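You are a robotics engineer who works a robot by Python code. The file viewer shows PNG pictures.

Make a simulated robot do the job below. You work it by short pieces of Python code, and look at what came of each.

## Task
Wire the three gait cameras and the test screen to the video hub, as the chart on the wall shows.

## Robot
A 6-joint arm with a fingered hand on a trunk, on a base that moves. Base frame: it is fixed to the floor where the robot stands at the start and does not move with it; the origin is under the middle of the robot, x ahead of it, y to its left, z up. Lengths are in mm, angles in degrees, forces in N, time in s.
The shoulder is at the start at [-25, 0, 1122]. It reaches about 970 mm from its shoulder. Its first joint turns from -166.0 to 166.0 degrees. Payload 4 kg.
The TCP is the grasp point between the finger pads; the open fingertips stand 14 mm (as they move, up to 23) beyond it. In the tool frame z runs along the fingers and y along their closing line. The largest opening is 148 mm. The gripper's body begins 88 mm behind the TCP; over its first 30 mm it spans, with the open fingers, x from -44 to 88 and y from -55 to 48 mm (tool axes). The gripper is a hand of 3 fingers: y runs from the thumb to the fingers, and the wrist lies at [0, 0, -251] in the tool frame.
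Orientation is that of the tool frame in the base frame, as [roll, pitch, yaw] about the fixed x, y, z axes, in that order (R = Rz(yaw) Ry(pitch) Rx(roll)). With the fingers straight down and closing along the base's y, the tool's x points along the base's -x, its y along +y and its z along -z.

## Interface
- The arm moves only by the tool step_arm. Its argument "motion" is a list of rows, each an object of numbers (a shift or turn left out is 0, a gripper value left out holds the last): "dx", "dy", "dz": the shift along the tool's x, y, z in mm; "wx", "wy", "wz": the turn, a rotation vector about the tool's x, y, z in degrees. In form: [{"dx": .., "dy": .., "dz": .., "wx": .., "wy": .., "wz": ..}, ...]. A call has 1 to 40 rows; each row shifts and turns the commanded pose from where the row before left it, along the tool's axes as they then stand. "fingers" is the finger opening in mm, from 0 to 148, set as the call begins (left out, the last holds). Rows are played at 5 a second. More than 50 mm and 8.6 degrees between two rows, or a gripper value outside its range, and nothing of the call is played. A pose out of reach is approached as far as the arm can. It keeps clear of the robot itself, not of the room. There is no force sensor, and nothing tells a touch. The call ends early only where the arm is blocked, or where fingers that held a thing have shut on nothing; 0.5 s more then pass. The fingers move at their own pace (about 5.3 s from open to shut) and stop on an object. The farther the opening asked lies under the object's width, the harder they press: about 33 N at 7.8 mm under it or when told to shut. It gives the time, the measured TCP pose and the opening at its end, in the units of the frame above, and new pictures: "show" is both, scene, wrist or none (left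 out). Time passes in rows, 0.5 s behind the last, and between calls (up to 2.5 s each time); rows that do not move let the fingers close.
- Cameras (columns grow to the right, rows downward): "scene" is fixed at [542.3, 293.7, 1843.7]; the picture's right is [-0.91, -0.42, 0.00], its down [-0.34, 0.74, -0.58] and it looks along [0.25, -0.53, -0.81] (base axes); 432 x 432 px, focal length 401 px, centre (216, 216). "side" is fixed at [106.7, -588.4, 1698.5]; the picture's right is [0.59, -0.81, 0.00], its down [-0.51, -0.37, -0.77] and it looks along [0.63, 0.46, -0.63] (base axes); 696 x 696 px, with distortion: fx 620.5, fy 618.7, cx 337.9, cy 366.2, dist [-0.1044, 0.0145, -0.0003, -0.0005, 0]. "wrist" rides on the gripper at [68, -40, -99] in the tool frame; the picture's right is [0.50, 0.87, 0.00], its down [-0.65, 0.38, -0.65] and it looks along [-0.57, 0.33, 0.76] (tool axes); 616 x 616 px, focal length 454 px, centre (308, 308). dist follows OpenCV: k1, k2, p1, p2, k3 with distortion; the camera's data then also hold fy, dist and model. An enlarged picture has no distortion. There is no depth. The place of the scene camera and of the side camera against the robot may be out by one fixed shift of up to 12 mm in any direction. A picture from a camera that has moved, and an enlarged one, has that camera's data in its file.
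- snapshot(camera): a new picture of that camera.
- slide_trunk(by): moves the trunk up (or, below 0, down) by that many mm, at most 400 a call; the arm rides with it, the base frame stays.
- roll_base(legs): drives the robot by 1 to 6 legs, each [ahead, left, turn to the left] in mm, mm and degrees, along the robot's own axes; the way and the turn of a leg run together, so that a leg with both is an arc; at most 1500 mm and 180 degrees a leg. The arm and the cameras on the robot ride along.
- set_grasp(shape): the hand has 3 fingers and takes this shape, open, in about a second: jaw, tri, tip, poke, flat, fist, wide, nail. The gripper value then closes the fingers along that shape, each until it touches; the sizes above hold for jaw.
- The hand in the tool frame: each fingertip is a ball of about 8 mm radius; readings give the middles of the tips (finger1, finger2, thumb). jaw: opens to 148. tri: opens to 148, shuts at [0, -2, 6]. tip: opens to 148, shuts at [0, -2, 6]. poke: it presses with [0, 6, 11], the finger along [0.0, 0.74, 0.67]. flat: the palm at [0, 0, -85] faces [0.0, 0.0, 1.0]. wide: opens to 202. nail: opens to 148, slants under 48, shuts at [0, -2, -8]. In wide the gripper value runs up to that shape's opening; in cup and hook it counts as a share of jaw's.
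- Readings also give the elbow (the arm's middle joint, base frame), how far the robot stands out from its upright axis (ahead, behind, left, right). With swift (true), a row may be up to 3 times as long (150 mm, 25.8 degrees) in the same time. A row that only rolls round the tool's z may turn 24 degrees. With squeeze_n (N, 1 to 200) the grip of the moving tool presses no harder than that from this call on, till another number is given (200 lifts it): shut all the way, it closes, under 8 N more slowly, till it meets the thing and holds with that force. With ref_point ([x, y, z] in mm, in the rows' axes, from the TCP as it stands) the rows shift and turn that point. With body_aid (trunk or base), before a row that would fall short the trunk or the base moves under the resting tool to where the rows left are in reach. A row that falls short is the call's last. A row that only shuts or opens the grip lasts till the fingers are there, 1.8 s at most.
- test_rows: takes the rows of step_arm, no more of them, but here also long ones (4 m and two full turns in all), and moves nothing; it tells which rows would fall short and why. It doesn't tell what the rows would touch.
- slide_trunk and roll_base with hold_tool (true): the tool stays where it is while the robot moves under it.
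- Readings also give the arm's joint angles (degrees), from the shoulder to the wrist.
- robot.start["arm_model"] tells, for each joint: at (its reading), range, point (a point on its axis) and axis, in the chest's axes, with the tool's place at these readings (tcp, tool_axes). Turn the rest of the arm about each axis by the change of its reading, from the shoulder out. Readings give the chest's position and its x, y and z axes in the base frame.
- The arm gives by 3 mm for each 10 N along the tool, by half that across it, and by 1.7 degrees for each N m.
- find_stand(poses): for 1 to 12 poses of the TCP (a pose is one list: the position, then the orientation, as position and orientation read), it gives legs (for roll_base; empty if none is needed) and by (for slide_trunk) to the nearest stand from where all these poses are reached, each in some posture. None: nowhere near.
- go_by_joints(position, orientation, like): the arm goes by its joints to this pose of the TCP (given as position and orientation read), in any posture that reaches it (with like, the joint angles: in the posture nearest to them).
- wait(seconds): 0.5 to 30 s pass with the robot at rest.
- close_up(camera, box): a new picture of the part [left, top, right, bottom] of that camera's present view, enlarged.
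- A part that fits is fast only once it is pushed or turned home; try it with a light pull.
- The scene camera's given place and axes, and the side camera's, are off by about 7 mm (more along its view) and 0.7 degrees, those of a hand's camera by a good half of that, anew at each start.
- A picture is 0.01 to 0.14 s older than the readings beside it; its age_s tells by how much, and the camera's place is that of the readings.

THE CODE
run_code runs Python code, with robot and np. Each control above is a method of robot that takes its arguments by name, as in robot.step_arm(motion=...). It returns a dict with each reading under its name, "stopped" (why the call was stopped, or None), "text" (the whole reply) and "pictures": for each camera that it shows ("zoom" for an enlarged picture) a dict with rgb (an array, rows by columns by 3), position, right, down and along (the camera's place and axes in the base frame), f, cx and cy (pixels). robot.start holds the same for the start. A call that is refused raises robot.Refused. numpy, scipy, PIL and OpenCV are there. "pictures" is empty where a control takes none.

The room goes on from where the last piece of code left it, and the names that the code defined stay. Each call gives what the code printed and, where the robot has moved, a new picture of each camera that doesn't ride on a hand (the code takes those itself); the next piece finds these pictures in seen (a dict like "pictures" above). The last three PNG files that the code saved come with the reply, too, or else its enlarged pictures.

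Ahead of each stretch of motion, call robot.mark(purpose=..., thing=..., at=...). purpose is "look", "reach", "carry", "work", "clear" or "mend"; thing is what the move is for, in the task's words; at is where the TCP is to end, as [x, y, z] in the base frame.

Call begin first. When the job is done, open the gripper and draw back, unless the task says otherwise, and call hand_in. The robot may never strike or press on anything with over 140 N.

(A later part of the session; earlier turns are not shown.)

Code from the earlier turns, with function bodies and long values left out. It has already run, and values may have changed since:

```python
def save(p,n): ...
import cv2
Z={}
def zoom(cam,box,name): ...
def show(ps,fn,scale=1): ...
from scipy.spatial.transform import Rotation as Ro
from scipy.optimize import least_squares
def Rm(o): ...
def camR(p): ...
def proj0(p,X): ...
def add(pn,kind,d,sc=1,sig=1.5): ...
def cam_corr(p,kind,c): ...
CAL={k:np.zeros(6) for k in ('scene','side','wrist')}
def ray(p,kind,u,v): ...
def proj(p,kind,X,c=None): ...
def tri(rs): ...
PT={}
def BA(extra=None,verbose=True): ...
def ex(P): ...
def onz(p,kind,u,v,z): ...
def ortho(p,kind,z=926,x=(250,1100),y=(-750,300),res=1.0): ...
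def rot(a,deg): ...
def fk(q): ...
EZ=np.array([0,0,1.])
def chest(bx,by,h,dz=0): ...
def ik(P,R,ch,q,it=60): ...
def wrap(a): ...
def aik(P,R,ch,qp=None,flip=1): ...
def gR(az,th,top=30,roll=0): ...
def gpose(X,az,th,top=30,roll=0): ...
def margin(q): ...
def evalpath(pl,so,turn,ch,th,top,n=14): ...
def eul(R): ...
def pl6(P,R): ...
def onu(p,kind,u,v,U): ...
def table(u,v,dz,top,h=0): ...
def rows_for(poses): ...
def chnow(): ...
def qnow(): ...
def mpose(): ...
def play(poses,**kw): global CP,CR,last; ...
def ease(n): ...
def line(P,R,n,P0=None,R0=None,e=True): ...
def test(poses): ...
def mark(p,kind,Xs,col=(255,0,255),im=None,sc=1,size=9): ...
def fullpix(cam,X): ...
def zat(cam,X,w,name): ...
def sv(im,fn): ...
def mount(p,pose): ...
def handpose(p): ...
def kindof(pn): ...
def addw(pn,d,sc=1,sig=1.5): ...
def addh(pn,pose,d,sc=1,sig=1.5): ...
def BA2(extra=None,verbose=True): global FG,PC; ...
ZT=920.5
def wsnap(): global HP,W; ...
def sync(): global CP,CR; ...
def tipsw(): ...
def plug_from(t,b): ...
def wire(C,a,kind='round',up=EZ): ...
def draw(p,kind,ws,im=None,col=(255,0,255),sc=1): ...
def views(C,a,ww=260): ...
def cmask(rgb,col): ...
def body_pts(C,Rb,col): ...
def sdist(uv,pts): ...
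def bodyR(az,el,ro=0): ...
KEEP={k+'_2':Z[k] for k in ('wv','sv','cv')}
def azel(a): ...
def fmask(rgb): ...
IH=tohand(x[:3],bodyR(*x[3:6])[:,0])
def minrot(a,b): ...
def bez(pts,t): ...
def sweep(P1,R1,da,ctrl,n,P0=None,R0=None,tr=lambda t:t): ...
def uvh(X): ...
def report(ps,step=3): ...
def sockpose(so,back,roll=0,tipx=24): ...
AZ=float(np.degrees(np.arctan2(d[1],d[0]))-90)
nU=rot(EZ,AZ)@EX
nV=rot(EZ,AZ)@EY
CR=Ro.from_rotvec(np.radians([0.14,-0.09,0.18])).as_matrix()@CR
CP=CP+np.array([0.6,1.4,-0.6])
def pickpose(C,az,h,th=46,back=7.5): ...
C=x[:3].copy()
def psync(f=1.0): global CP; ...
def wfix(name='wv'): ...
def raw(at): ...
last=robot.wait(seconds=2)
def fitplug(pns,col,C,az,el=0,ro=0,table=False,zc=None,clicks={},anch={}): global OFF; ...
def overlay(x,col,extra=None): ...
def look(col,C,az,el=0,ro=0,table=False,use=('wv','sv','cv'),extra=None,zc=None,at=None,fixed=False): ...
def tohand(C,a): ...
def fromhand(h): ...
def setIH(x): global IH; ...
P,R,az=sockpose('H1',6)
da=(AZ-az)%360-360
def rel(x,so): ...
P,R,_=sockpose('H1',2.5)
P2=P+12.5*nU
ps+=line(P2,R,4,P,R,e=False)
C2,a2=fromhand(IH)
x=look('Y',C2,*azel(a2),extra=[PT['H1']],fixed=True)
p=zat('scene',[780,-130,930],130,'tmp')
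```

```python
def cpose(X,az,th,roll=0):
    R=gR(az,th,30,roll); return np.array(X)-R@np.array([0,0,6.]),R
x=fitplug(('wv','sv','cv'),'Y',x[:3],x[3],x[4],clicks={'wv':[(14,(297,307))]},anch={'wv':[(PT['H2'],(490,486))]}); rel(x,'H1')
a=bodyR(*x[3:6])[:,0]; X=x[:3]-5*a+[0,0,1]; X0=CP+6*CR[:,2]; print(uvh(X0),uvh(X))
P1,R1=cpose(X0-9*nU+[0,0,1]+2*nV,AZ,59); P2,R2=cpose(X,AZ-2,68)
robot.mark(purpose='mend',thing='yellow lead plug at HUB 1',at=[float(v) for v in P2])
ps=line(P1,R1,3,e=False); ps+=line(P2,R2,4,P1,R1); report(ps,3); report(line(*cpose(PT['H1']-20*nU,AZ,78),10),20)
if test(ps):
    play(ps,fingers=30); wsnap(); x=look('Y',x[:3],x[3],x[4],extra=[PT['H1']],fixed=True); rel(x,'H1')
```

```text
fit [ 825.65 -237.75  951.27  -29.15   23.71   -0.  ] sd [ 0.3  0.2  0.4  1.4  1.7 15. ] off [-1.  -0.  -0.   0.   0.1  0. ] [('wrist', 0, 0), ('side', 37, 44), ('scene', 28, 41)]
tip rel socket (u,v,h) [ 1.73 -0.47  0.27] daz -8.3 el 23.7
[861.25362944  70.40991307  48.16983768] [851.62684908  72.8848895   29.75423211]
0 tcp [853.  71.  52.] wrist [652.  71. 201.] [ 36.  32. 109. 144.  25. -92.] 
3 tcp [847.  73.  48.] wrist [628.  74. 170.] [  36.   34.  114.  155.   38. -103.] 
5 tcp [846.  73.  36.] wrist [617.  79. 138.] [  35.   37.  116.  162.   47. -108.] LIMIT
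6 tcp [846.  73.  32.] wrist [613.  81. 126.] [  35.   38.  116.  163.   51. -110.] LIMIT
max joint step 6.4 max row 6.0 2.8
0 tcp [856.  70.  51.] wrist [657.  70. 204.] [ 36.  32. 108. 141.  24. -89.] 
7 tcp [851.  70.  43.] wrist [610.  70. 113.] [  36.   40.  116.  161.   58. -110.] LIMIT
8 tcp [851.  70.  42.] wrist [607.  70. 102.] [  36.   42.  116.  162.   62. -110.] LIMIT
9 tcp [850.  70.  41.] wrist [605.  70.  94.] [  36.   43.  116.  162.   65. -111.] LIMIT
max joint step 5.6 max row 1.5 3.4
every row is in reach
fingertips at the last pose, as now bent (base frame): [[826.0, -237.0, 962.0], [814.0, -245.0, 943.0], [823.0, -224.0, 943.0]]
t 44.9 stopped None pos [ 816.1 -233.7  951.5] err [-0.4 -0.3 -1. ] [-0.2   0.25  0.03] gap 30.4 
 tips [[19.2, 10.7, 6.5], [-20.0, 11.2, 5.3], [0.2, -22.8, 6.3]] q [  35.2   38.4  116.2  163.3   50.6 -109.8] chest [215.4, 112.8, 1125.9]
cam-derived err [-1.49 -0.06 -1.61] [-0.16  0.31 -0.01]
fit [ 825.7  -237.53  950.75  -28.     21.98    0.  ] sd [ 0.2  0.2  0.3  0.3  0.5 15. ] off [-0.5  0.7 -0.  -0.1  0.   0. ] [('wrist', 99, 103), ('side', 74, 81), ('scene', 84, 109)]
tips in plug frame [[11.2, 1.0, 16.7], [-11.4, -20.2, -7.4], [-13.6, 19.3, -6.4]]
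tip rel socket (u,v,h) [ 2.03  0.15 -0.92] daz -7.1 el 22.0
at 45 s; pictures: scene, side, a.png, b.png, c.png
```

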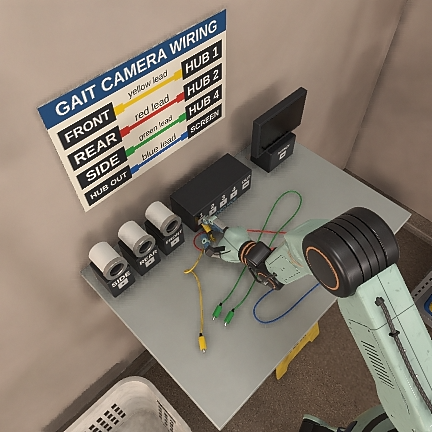

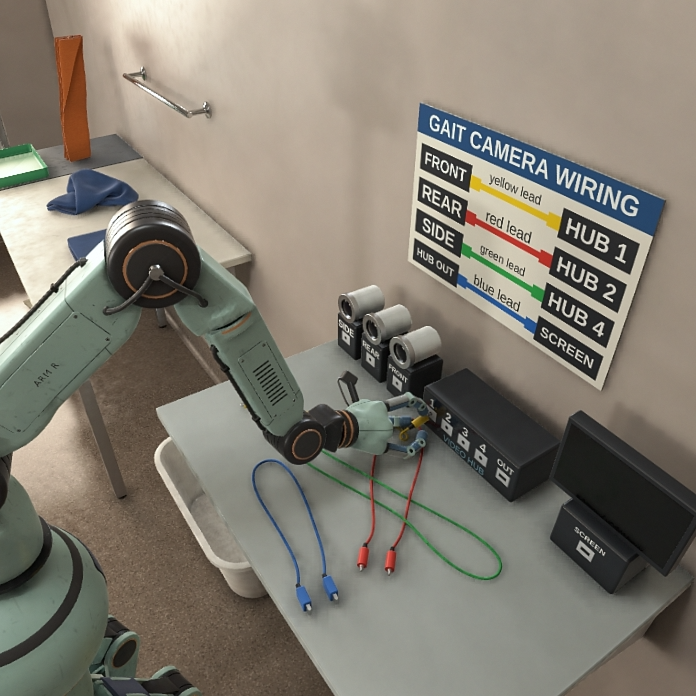

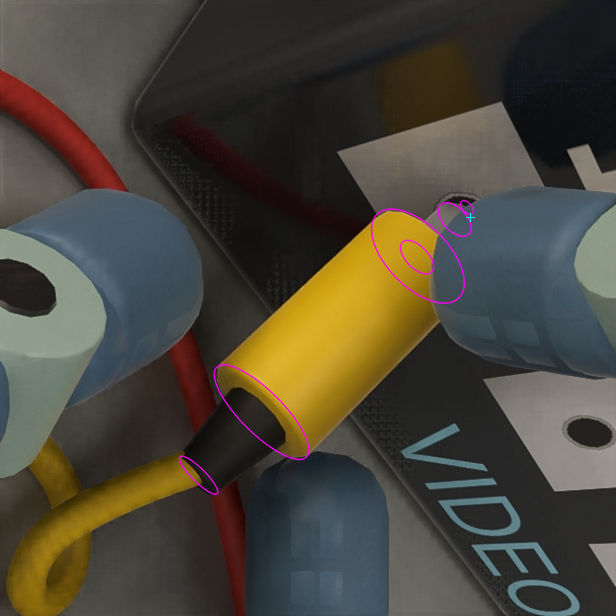

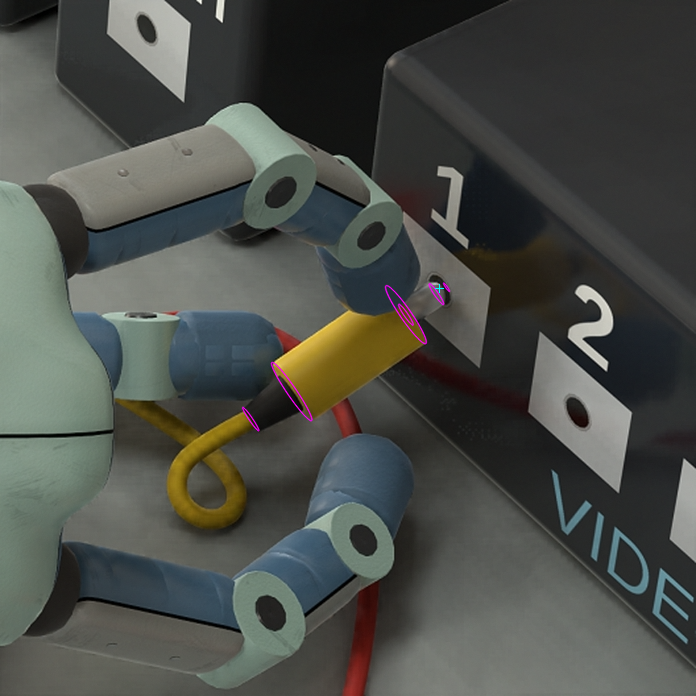

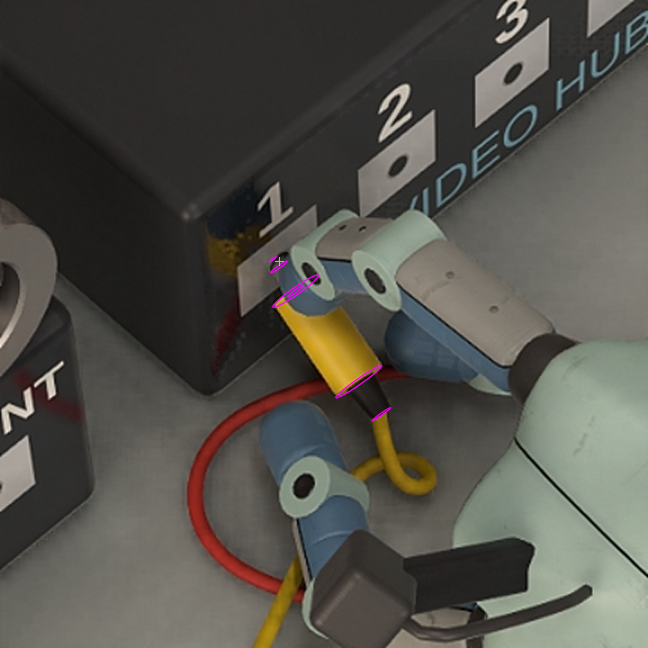

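```python
a=bodyR(*x[3:6])[:,0]; X=x[:3]-4.5*a+[0,0,1.8]
P,R=cpose(X,AZ+2,75)
play(line(P,R,2,e=False),fingers=25)
wa=wfix('wa')
play([(CP,CR)]*2,fingers=10,squeeze_n=5); wsnap(); x=look('Y',x[:3],x[3],x[4],extra=[PT['H1']],fixed=True); rel(x,'H1')
```

```text
t 45.8 stopped None pos [ 816.  -233.3  951.4] err [-0.5  0.4 -1. ] [0.06 0.03 0.03] gap 26.7 
 tips [[13.9, 7.6, 4.9], [-14.5, 7.3, 3.7], [0.2, -18.7, 3.7]] q [  37.2   42.5  116.1  158.9   62.2 -109.8] chest [215.4, 112.8, 1125.9]
t 46.8 stopped None pos [ 816.1 -233.4  952. ] err [-0.4  0.3 -0.4] [ 0.02 -0.16 -0.22] gap 15.7 
 tips [[11.8, 8.0, 6.1], [-13.1, 6.2, 5.8], [-0.6, -16.1, 5.5]] q [  37.2   42.5  116.1  159.    62.3 -109.8] chest [215.2, 112.8, 1125.9]
cam-derived err [-1.02  1.15 -0.06] [ 0.03 -0.12 -0.07]
fit [ 826.05 -237.5   950.62  -28.22   23.26    0.  ] sd [ 0.3  0.2  0.4  0.5  0.7 15. ] off [ 0.6 -0.5 -0.   0.1 -0.  -0. ] [('wrist', 50, 62), ('side', 49, 70), ('scene', 34, 37)]
tips in plug frame [[5.0, -0.6, 13.0], [-7.5, -12.3, -5.1], [-11.7, 12.8, -3.6]]
tip rel socket (u,v,h) [ 2.14  0.24 -0.54] daz -7.3 el 23.3
at 47 s; pictures: scene, side, a.png, b.png, c.png
```

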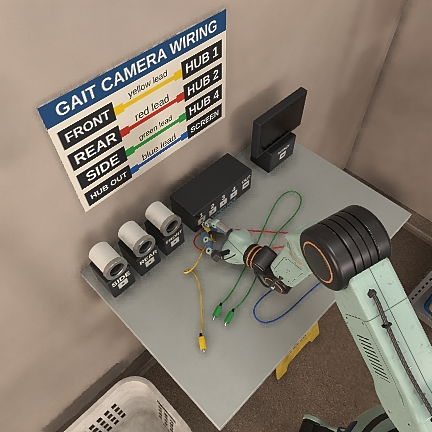

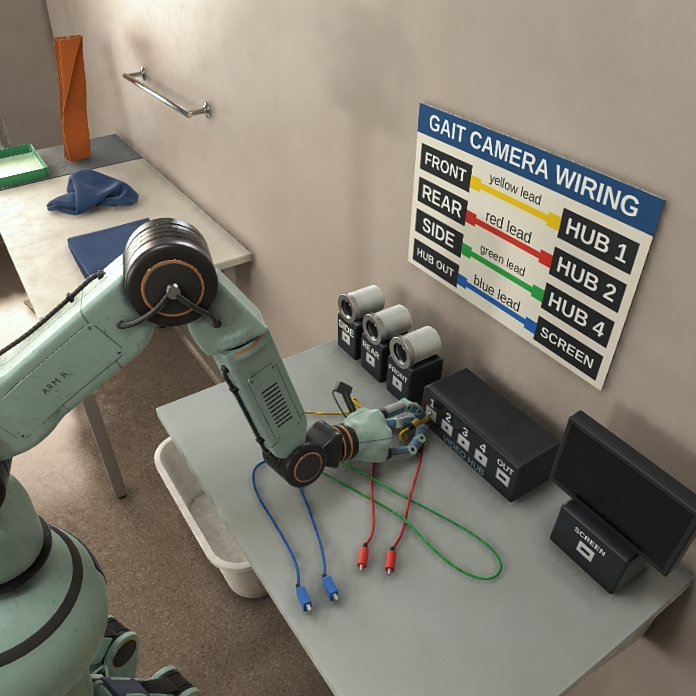

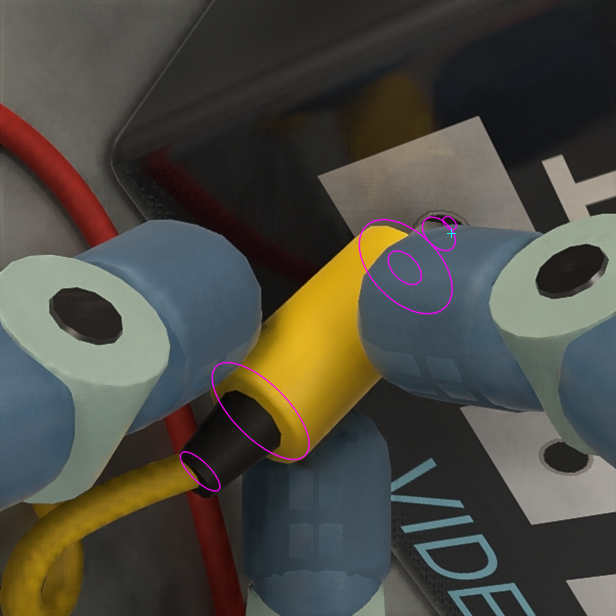

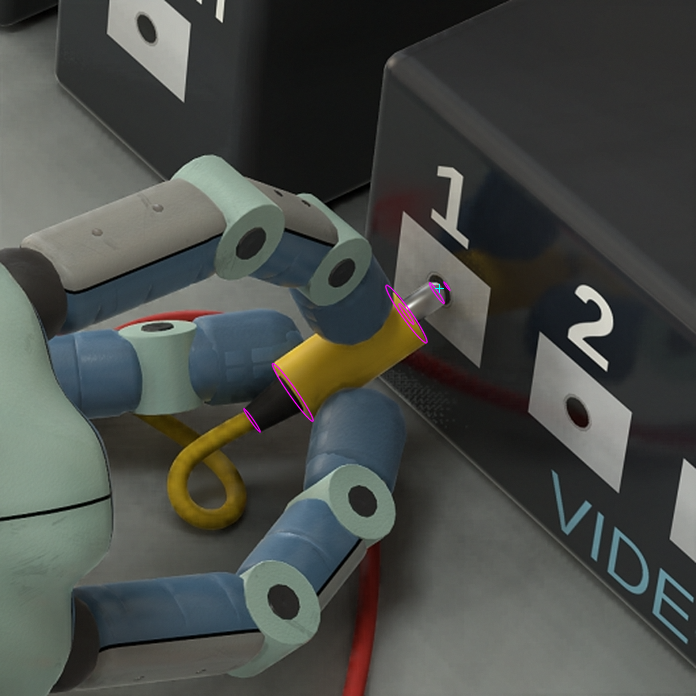

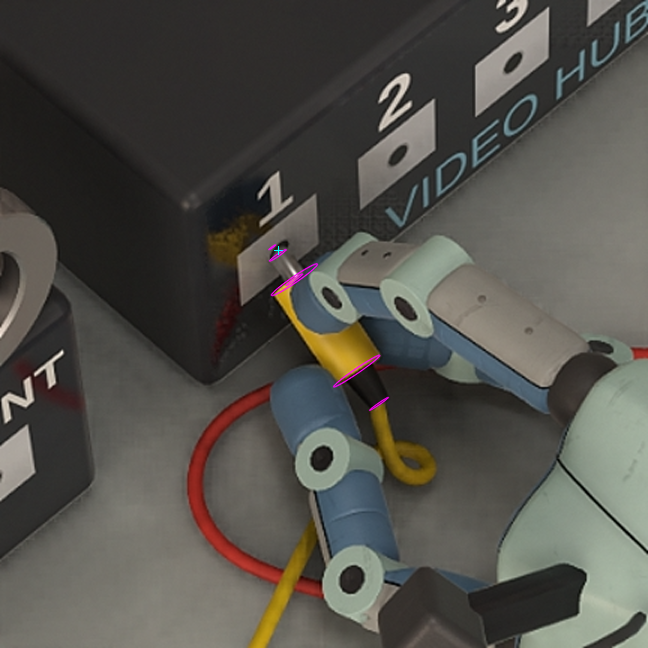

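```python
def about(x,so,n,depth=None,up=0,frac=1):
    a=bodyR(*x[3:6])[:,0]; tip=x[:3]+24*a; Q=minrot(rot(EZ,wrap(AZ-x[3]))@a,nU)@rot(EZ,wrap(AZ-x[3])); w=Ro.from_matrix(Q).as_rotvec()*frac
    tgt=PT[so]+nU*((tip-PT[so])@nU if depth is None else depth)+[0,0,up]; out=[]
    for t in ease(n):
        Qt=Ro.from_rotvec(w*t).as_matrix(); out.append((tip+(tgt-tip)*t+Qt@(CP-tip),Qt@CR))
    return out
setIH(x)
robot.mark(purpose='work',thing='yellow lead plug into HUB 1',at=[float(v) for v in PT['H1']-22*nU])
ps=about(x,'H1',5,depth=2.2); report(ps,4)
play(ps,fingers=0,squeeze_n=16); wsnap(); C2,a2=fromhand(IH); x=look('Y',C2,*azel(a2),extra=[PT['H1']],fixed=True); rel(x,'H1')
```

```text
IH [ 0.5  0.9 10.4] [0.459 0.437 0.773]
0 tcp [846.  72.  34.] wrist [608.  59. 114.] [  38.   41.  115.  155.   57. -107.] 
4 tcp [846.  68.  46.] wrist [652.  29. 200.] [ 41.  34. 107. 118.  31. -73.] 
max joint step 11.6 max row 3.6 6.0
t 48.2 stopped None pos [ 815.3 -237.5  966.3] err [ 0.8  0.1 -0. ] [-0.5  -0.39 -0.24] gap 15.9 
 tips [[11.3, 6.1, 5.2], [-10.7, 7.6, 5.3], [0.0, -14.3, 5.2]] q [ 40.5  33.5 107.1 119.6  31.4 -74.8] chest [214.9, 113.1, 1125.9]
cam-derived err [-0.87  0.99  1.67] [-0.43 -0.4  -0.2 ]
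fit [ 822.57 -239.96  961.17  -18.6    -4.75    0.  ] sd [ 0.4  0.2  0.4  0.8  1.2 15. ] off [ 1.  -1.  -0.   0.1  0.  -0. ] [('wrist', 24, 35), ('side', 51, 57), ('scene', 14, 23)]
tips in plug frame [[2.5, 0.9, 12.3], [-6.0, -11.6, -3.7], [-9.8, 12.5, -3.7]]
tip rel socket (u,v,h) [ 1.8   0.47 -1.46] daz 2.3 el -4.7
at 48 s; pictures: scene, side, a.png, b.png, c.png
```

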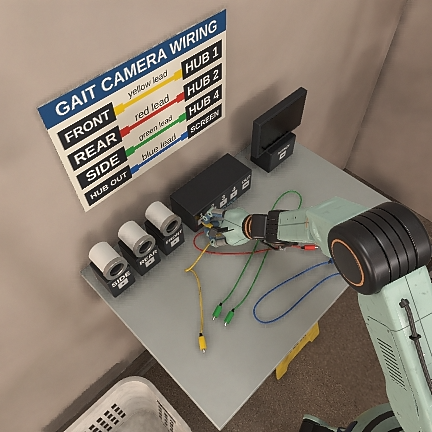

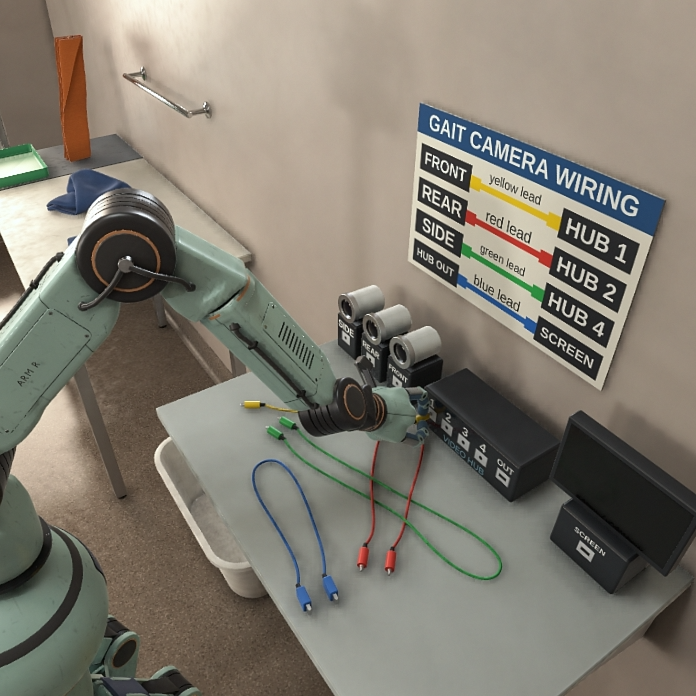

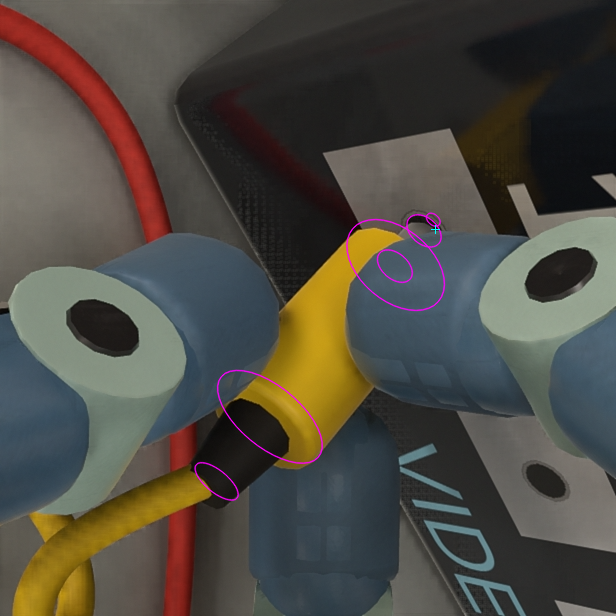

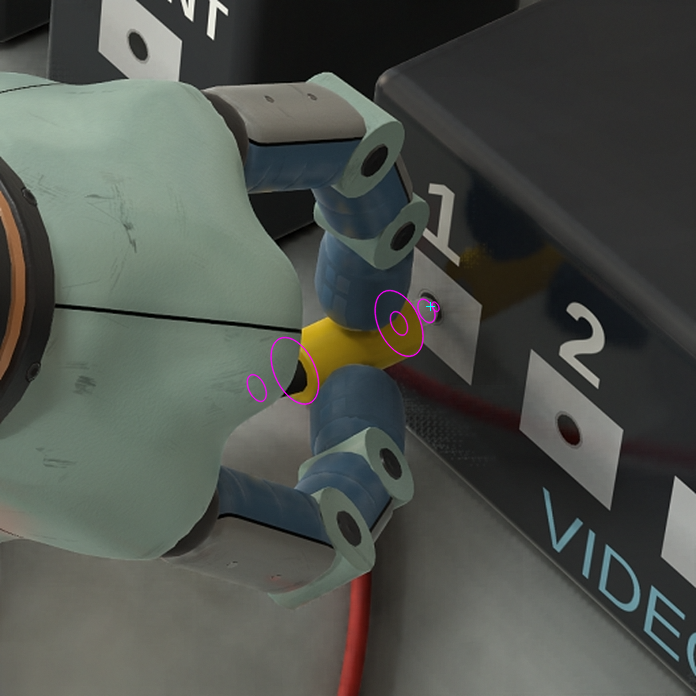

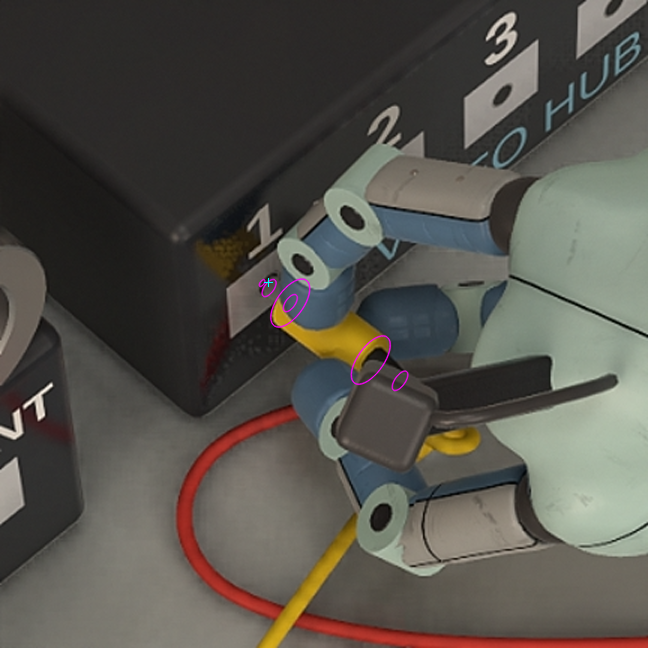

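```python
x=look('Y',x[:3],x[3],x[4],extra=[PT['H1']],fixed=True); rel(x,'H1')
x=fitplug(('wv','sv','cv'),'Y',x[:3],x[3],x[4],clicks={'wv':[(-24,(208,488))]},anch={'wv':[(PT['H2'],(546,480))]}); rel(x,'H1'); setIH(x)
ps=about(x,'H1',2,up=-0.3); ps+=line(ps[-1][0]+5*nU,ps[-1][1],3,*ps[-1],e=False)
play(ps); wsnap(); C2,a2=fromhand(IH); x=look('Y',C2,*azel(a2),extra=[PT['H1'],PT['H2']],fixed=True); rel(x,'H1')
```

```text
fit [ 822.58 -239.96  961.16  -18.63   -4.7    -0.  ] sd [ 0.4  0.2  0.4  0.8  1.1 15. ] off [ 1. -1. -0.  0.  0. -0.] [('wrist', 24, 35), ('side', 51, 57), ('scene', 14, 22)]
tips in plug frame [[2.6, 0.9, 12.3], [-6.0, -11.6, -3.7], [-9.8, 12.5, -3.7]]
tip rel socket (u,v,h) [ 1.8   0.46 -1.45] daz 2.3 el -4.7
fit [ 822.47 -239.99  961.29  -18.91   -4.39   -0.  ] sd [ 0.2  0.2  0.3  0.4  0.6 15. ] off [ 0.2 -0.3 -0.   0.1 -0.1  0.1] [('wrist', 20, 35), ('side', 51, 57), ('scene', 14, 22)]
tip rel socket (u,v,h) [ 1.72  0.28 -1.19] daz 2.0 el -4.4
IH [0.5 1.4 9.6] [0.421 0.381 0.823]
t 49.5 stopped None pos [ 815.4 -235.7  967. ] err [-3.7  2.7  2.3] [-0.23  0.2   0.02] gap 15.8 
 tips [[9.8, 6.6, 4.9], [-10.7, 7.6, 5.3], [0.0, -14.3, 5.2]] q [ 39.8  34.2 109.4 131.2  34.7 -84.9] chest [214.7, 111.9, 1125.8]
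cam-derived err [-3.5   1.54  0.97] [-0.3   0.12 -0.13]
fit [ 824.3  -239.41  960.24  -22.03   -1.63    0.  ] sd [ 0.4  0.2  0.4  0.9  1.2 15. ] off [ 1.2 -0.7 -0.   0.  -0.  -0. ] [('wrist', 21, 32), ('side', 53, 62), ('scene', 12, 17)]
tips in plug frame [[5.1, -0.8, 11.7], [-2.1, -12.3, -3.7], [-6.5, 11.7, -3.8]]
tip rel socket (u,v,h) [ 3.3   0.17 -1.09] daz -1.1 el -1.6
at 50 s; pictures: scene, side, a.png, b.png, c.png
```

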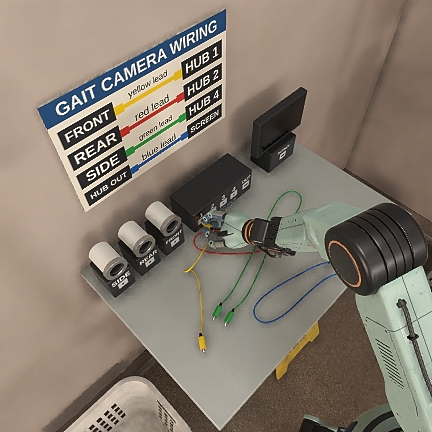

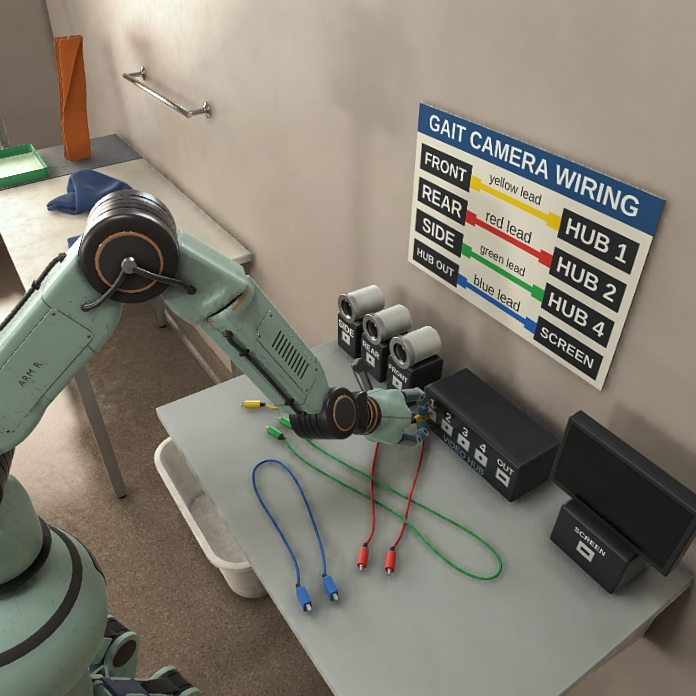

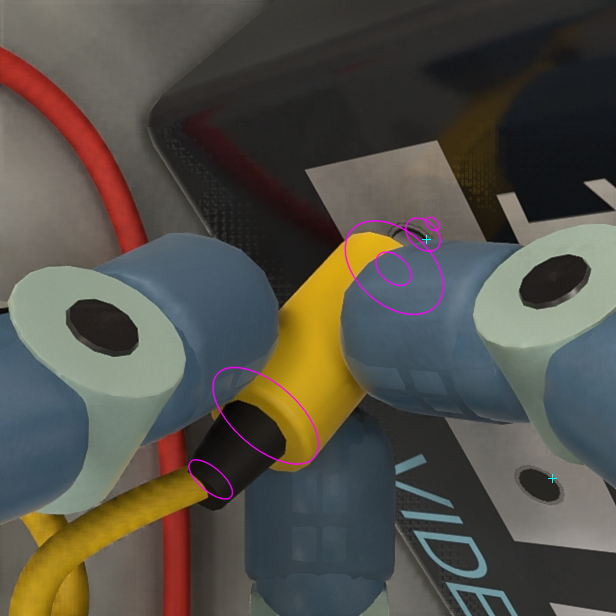

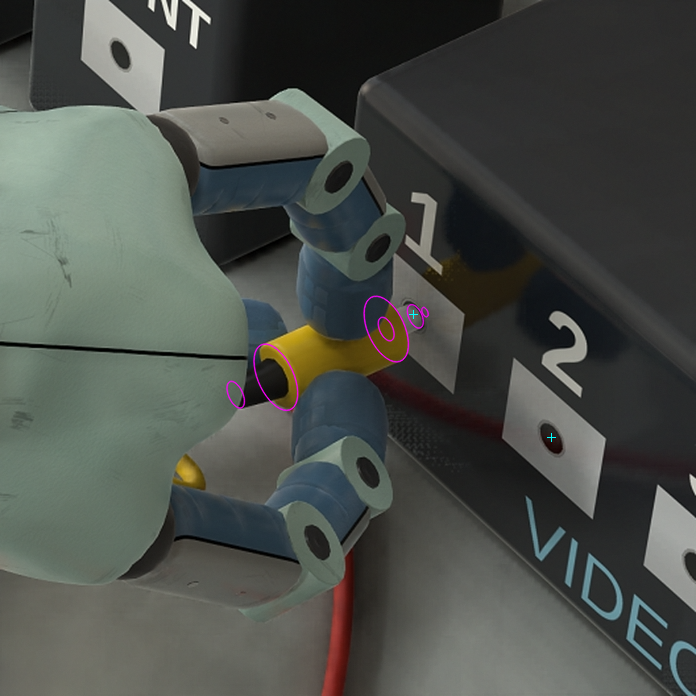

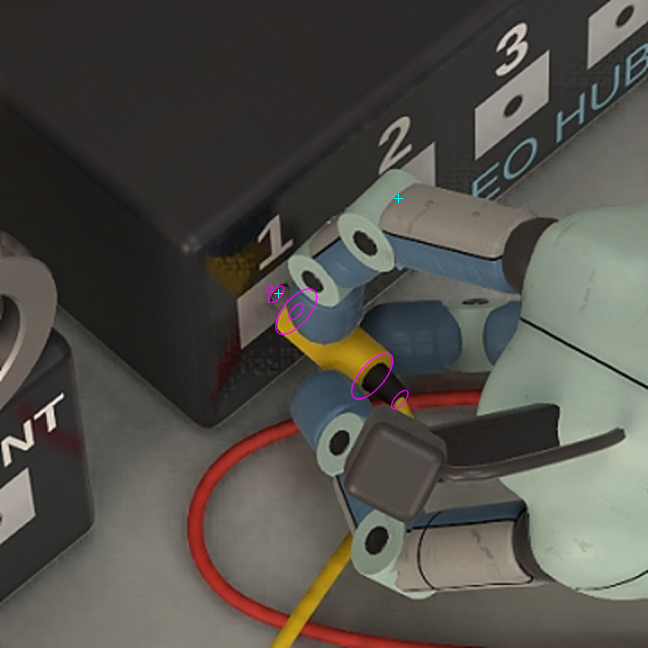

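```python
ps=line(CP+[0,0,1.2],CR,1); ps+=line(ps[-1][0]+3*nU,CR,2,*ps[-1],e=False)
play(ps); wsnap(); x=look('Y',x[:3]+3*nU,x[3],x[4],extra=[PT['H1'],PT['H2']],fixed=True); rel(x,'H1')
```

```text
t 50.4 stopped None pos [ 818.8 -238.1  965.9] err [-3.1  1.4 -0. ] [-0.22  0.32 -0.3 ] gap 16.0 
 tips [[10.1, 5.2, 4.2], [-12.4, 5.7, 4.3], [0.0, -14.3, 5.2]] q [ 39.7  34.3 108.8 130.5  34.1 -84. ] chest [214.7, 112.0, 1125.8]
cam-derived err [-5.13  0.4   0.85] [-0.17  0.32 -0.29]
fit [ 825.34 -239.71  960.47  -22.29   -1.51   -0.  ] sd [ 0.4  0.2  0.4  0.9  1.2 15. ] off [ 2.3  0.5 -0.   0.  -0.   0. ] [('wrist', 20, 32), ('side', 50, 60), ('scene', 12, 18)]
tips in plug frame [[6.0, 0.4, 12.8], [-2.4, -11.8, -4.2], [-4.7, 11.6, -2.8]]
tip rel socket (u,v,h) [ 4.38  0.15 -0.8 ] daz -1.4 el -1.5
at 50 s; pictures: scene, side, a.png, b.png, c.png
```

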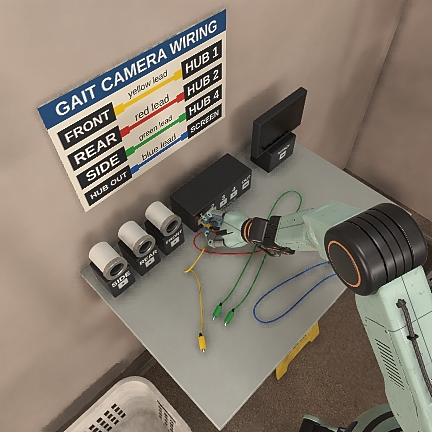

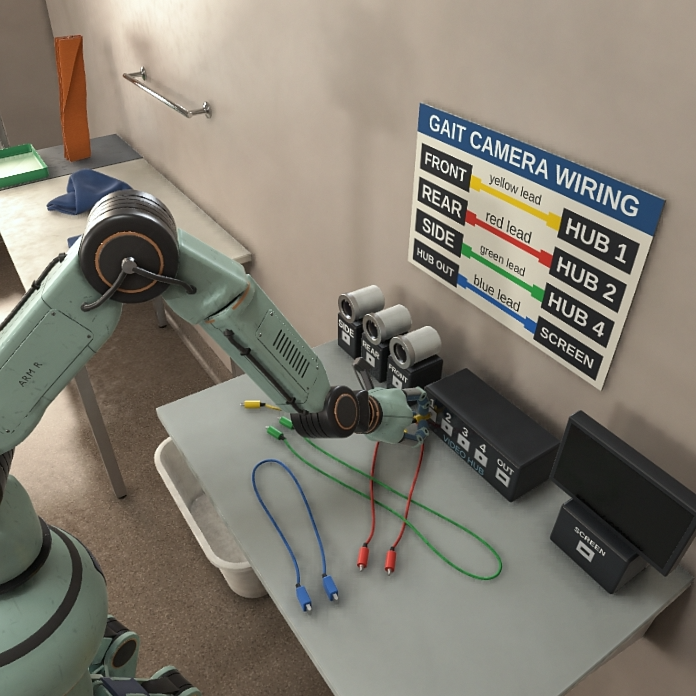

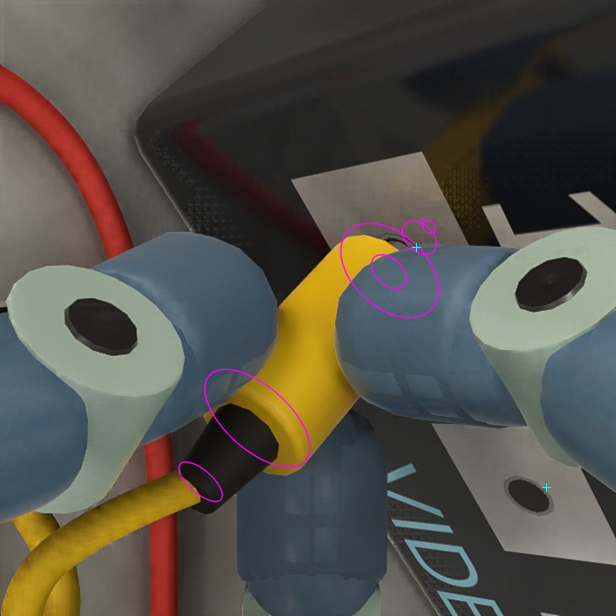

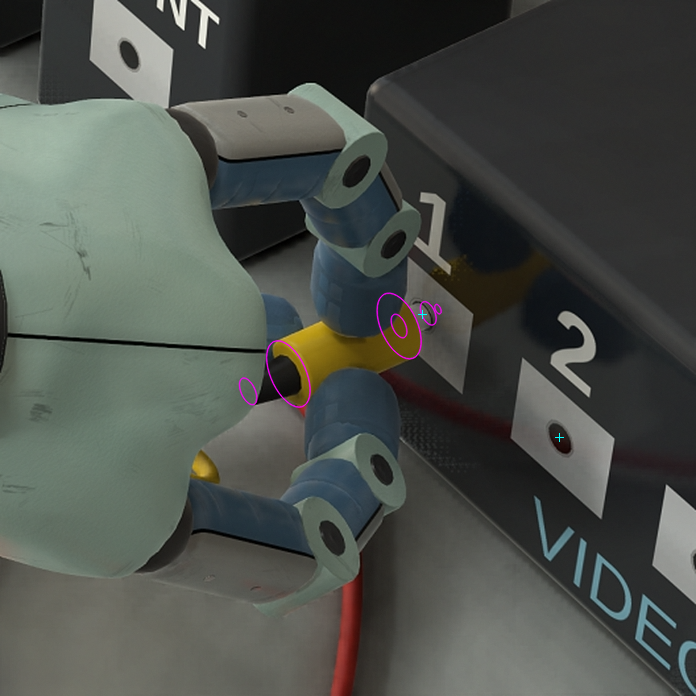

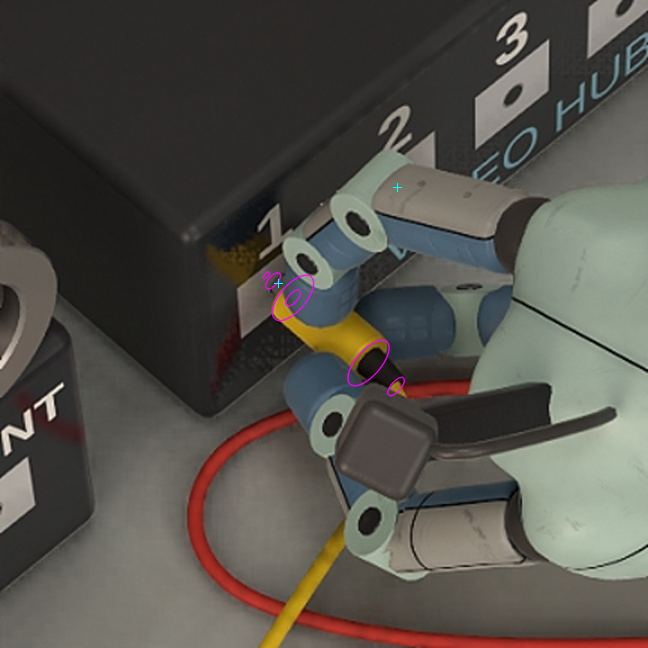

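```python
ps=[(CP,CR)]+line(CP+4*nU+[0,0,0.6],CR,3,e=False)
play(ps,squeeze_n=26); wsnap(); x=look('Y',x[:3]+3*nU,x[3],x[4],extra=[PT['H1'],PT['H2']],fixed=True); rel(x,'H1')
```

```text
t 51.7 stopped None pos [ 820.9 -239.4  968.7] err [-4.7  1.5  2.2] [-0.28  0.28 -0.28] gap 17.0 
 tips [[8.9, 4.6, 4.3], [-12.1, 5.4, 3.7], [0.4, -13.5, 3.7]] q [ 39.7  34.4 108.3 130.2  33.8 -83.6] chest [214.3, 114.3, 1125.9]
cam-derived err [-6.37  1.69  2.29] [-0.19  0.3  -0.17]
fit [ 827.97 -241.5   963.13  -14.66  -18.65   -0.  ] sd [ 0.4  0.2  0.4  0.6  0.7 15. ] off [ 1.1  0.6 -0.1  0.  -0.  -0. ] [('wrist', 13, 30), ('side', 40, 58), ('scene', 7, 20)]
tips in plug frame [[3.3, 0.2, 11.0], [-1.5, -10.3, -6.5], [-1.8, 12.2, -4.1]]
tip rel socket (u,v,h) [ 6.1   2.47 -5.19] daz 6.2 el -18.7
at 52 s; pictures: scene, side, a.png, b.png, c.png
```

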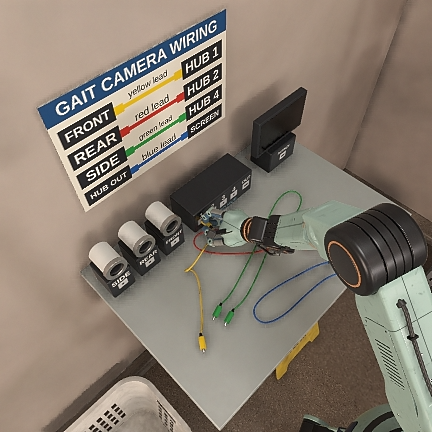

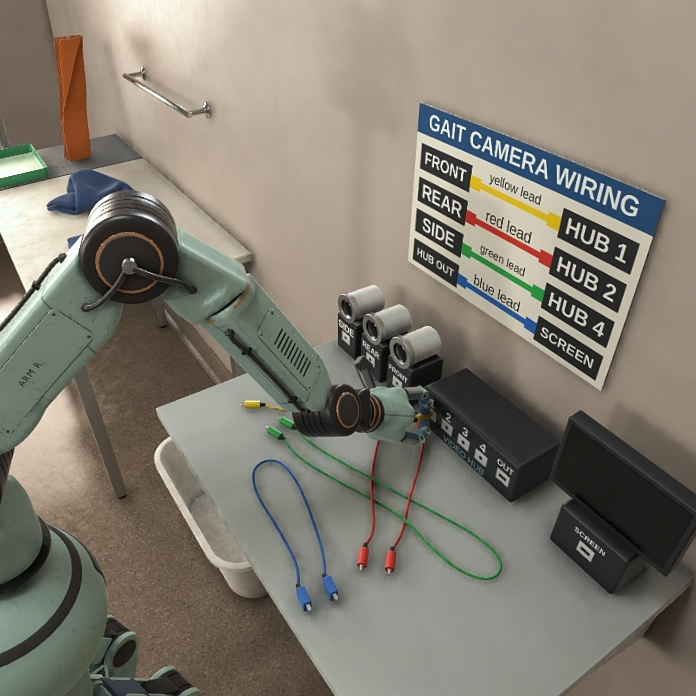

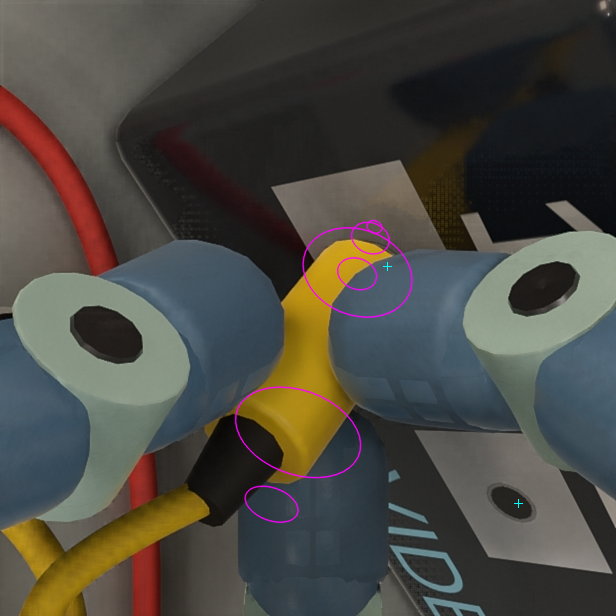

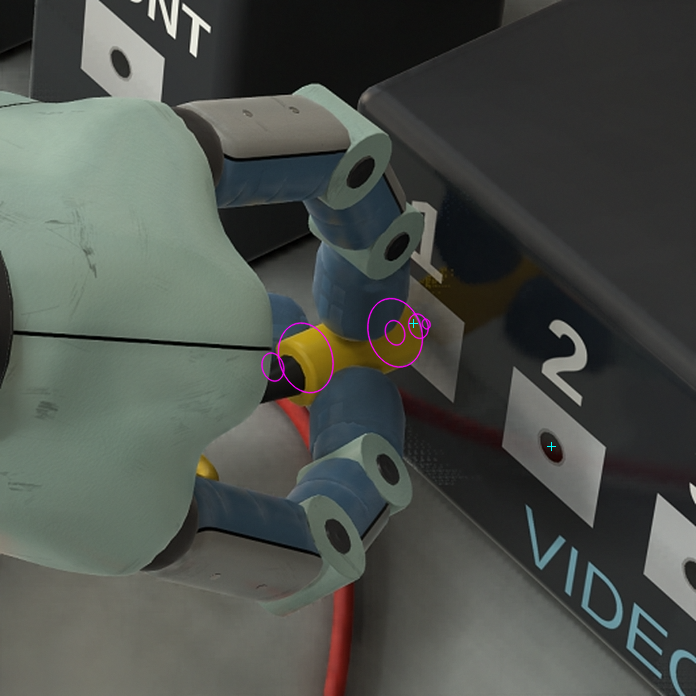

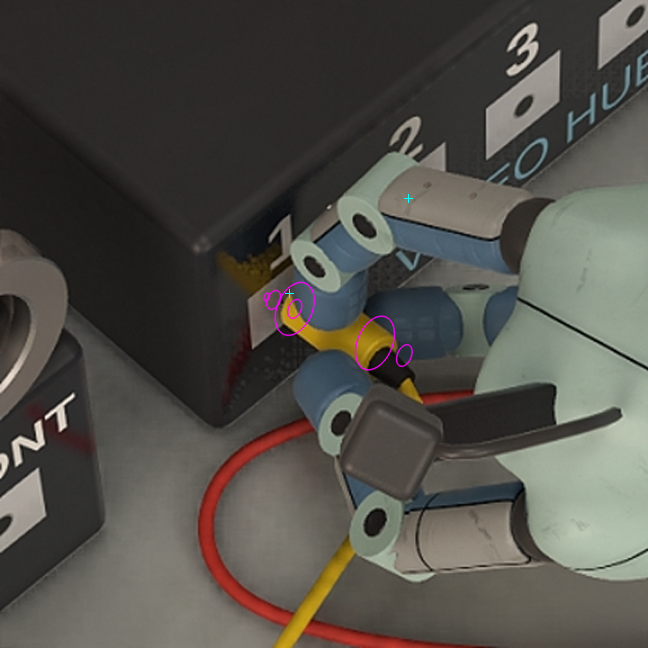

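```python
def edges(pn,col,C):
    p=Z[pn]; k=kindof(pn); o,Rc=cam_corr(p,k,CAL[k]); ppm=p['f']/((C-o)@Rc[:,2]); m=cmask(p['rgb'],col); c=np.zeros((0,2))
    ks=int(ppm*5)|1; op=cv2.morphologyEx(m,cv2.MORPH_OPEN,cv2.getStructuringElement(cv2.MORPH_ELLIPSE,(ks,ks)))
    n,lab,st,ce=cv2.connectedComponentsWithStats(op)
    if n>=2:
        dd=np.linalg.norm(ce[1:]-proj(p,k,C)[0],axis=1)/ppm
        if dd.min()<20:
            sel=np.isin(lab,1+np.where(dd<=max(dd.min(),13))[0]).astype(np.uint8)
            reg=cv2.dilate(sel,cv2.getStructuringElement(cv2.MORPH_ELLIPSE,(int(ppm*4)|1,)*2))&m
            cs,_=cv2.findContours(reg,cv2.RETR_EXTERNAL,cv2.CHAIN_APPROX_NONE); c=np.vstack([q[:,0] for q in cs])
            c=c[sdist(c.astype(float),c.astype(float))>-max(1.2,0.25*ppm)]
            fm=cv2.morphologyEx(fmask(p['rgb']),cv2.MORPH_OPEN,np.ones((7,7),np.uint8)); fm=cv2.dilate(fm,cv2.getStructuringElement(cv2.MORPH_ELLIPSE,(11,11)))
            c=c[fm[c[:,1],c[:,0]]==0]+0.5
    return p,k,ppm,c
def depth(so,col,ro=0,pics=True):
    global OFF
    hl=BL if col=='B' else 14
    C=PT[so]-(hl+3)*nU; wfix(); zat('side',PT[so]-15*nU,80,'sv'); zat('scene',PT[so]-15*nU,60,'cv')
    gs=np.arange(-1,10,0.2); tot=np.zeros(len(gs))
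    for pn in ('sv','cv'):
        p,k,ppm,c=edges(pn,col,C)
        if not len(c): continue
        sc=np.array([[np.minimum(np.abs((sdist(proj(p,k,body_pts(PT[so]-(hl+g)*nU+[0,0,dz],bodyR(AZ,0,ro),col)),c)+0.5)/ppm),1.2).sum() for dz in (-0.9,-0.6,-0.3,0,0.3,0.6)] for g in gs]).min(1)
        tot+=sc; print(k,'gap to panel',gs[sc.argmin()].round(1),'mean res',(sc.min()/len(c)).round(2),len(c))
    g=gs[tot.argmin()]; OFF={}; x=np.r_[PT[so]-(hl+g)*nU,AZ,0,ro]; overlay(x,col,[PT[so]])
    print('gap',round(g,1),'commanded gap',round(float((PT[so]-fromhand(IH)[0])@nU-hl),1)); return x
x=depth('H1','Y')
```

```text
side gap to panel 3.6 mean res 0.33 118
scene gap to panel 2.2 mean res 0.4 19
tips in plug frame [[7.7, 0.9, 11.9], [-1.3, -10.6, -3.2], [-3.2, 11.8, -0.8]]
gap 3.6 commanded gap -3.7
at 52 s; pictures: a.png, b.png, c.png
```

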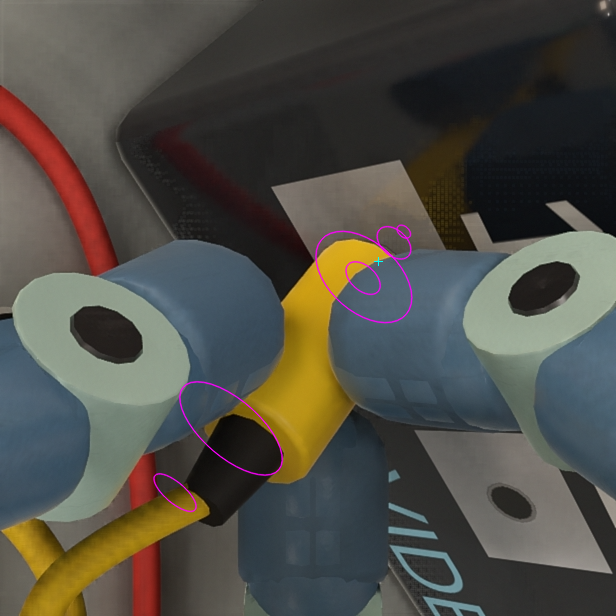

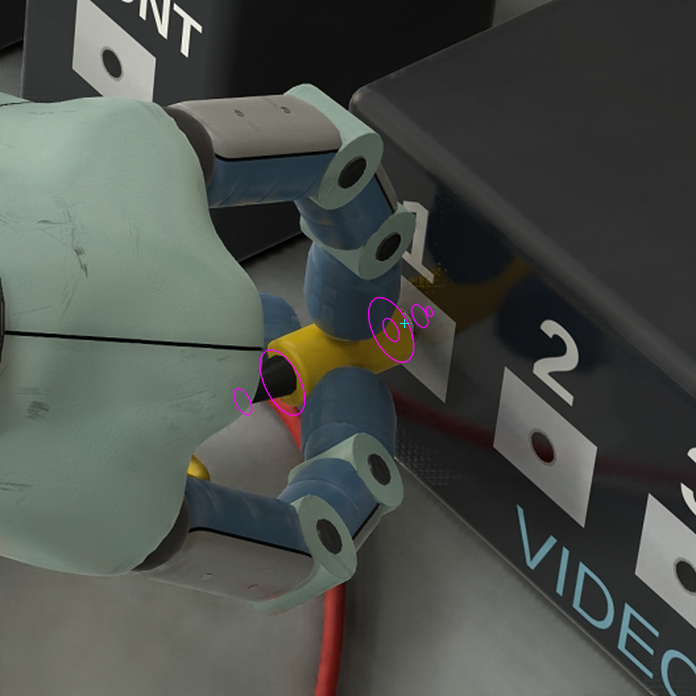

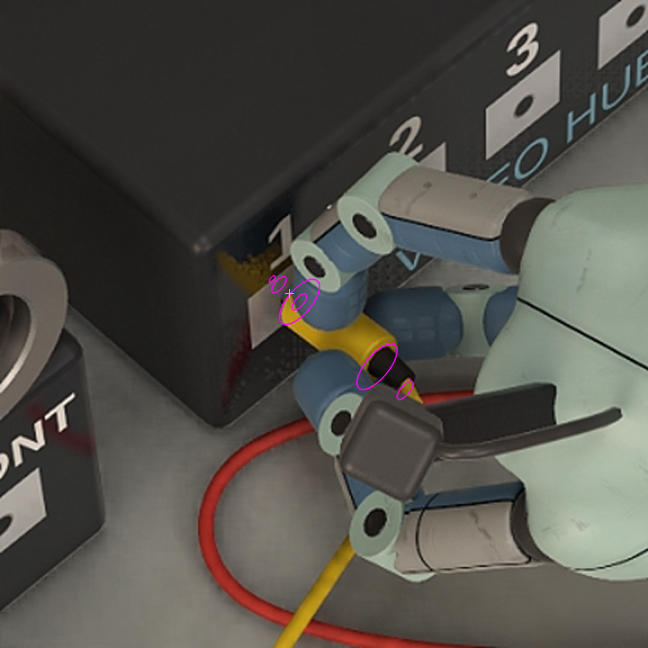

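```python
def pivot(X,w,shift,n):
    out=[]
    for t in ease(n):
        Qt=Ro.from_rotvec(np.radians(w)*t).as_matrix(); out.append((X+np.array(shift)*t+Qt@(CP-X),Qt@CR))
    return out
X=CP+6*CR[:,2]; print(uvh(X),azel(CR[:,2]))
ps=pivot(X,-14*nV+np.array([0,0,-3.]),2.5*nU+[0,0,-1.3],4); report(ps,3)
play(ps); wsnap(); x=depth('H1','Y')
```

```text
[862.19261344  70.00720568  42.70949435] (-11.919251434747066, -33.56406136301108)
0 tcp [858.  69.  46.] wrist [644.  39. 174.] [ 40.  36. 108. 135.  37. -88.] 
3 tcp [859.  70.  43.] wrist [624.  49. 128.] [  39.   40.  112.  151.   53. -102.] 
max joint step 6.9 max row 1.0 4.3
t 53.0 stopped None pos [ 823.4 -238.2  964.1] err [-4.   3.1  0.2] [0.14 0.46 0.  ] gap 16.9 
 tips [[8.1, 4.7, 3.7], [-12.1, 5.4, 3.7], [0.4, -13.5, 3.7]] q [  38.9   39.5  113.   150.4   52.7 -102.3] chest [214.7, 114.3, 1125.9]
cam-derived err [-6.    2.79 -0.8 ] [ 0.17  0.28 -0.  ]
side gap to panel 0.2 mean res 0.3 105
scene gap to panel -0.4 mean res 0.62 2
tips in plug frame [[3.7, 0.2, 10.9], [-1.2, -10.4, -5.6], [-2.5, 12.1, -3.6]]
gap 0.2 commanded gap -6.3
at 53 s; pictures: scene, side, a.png, b.png, c.png
```

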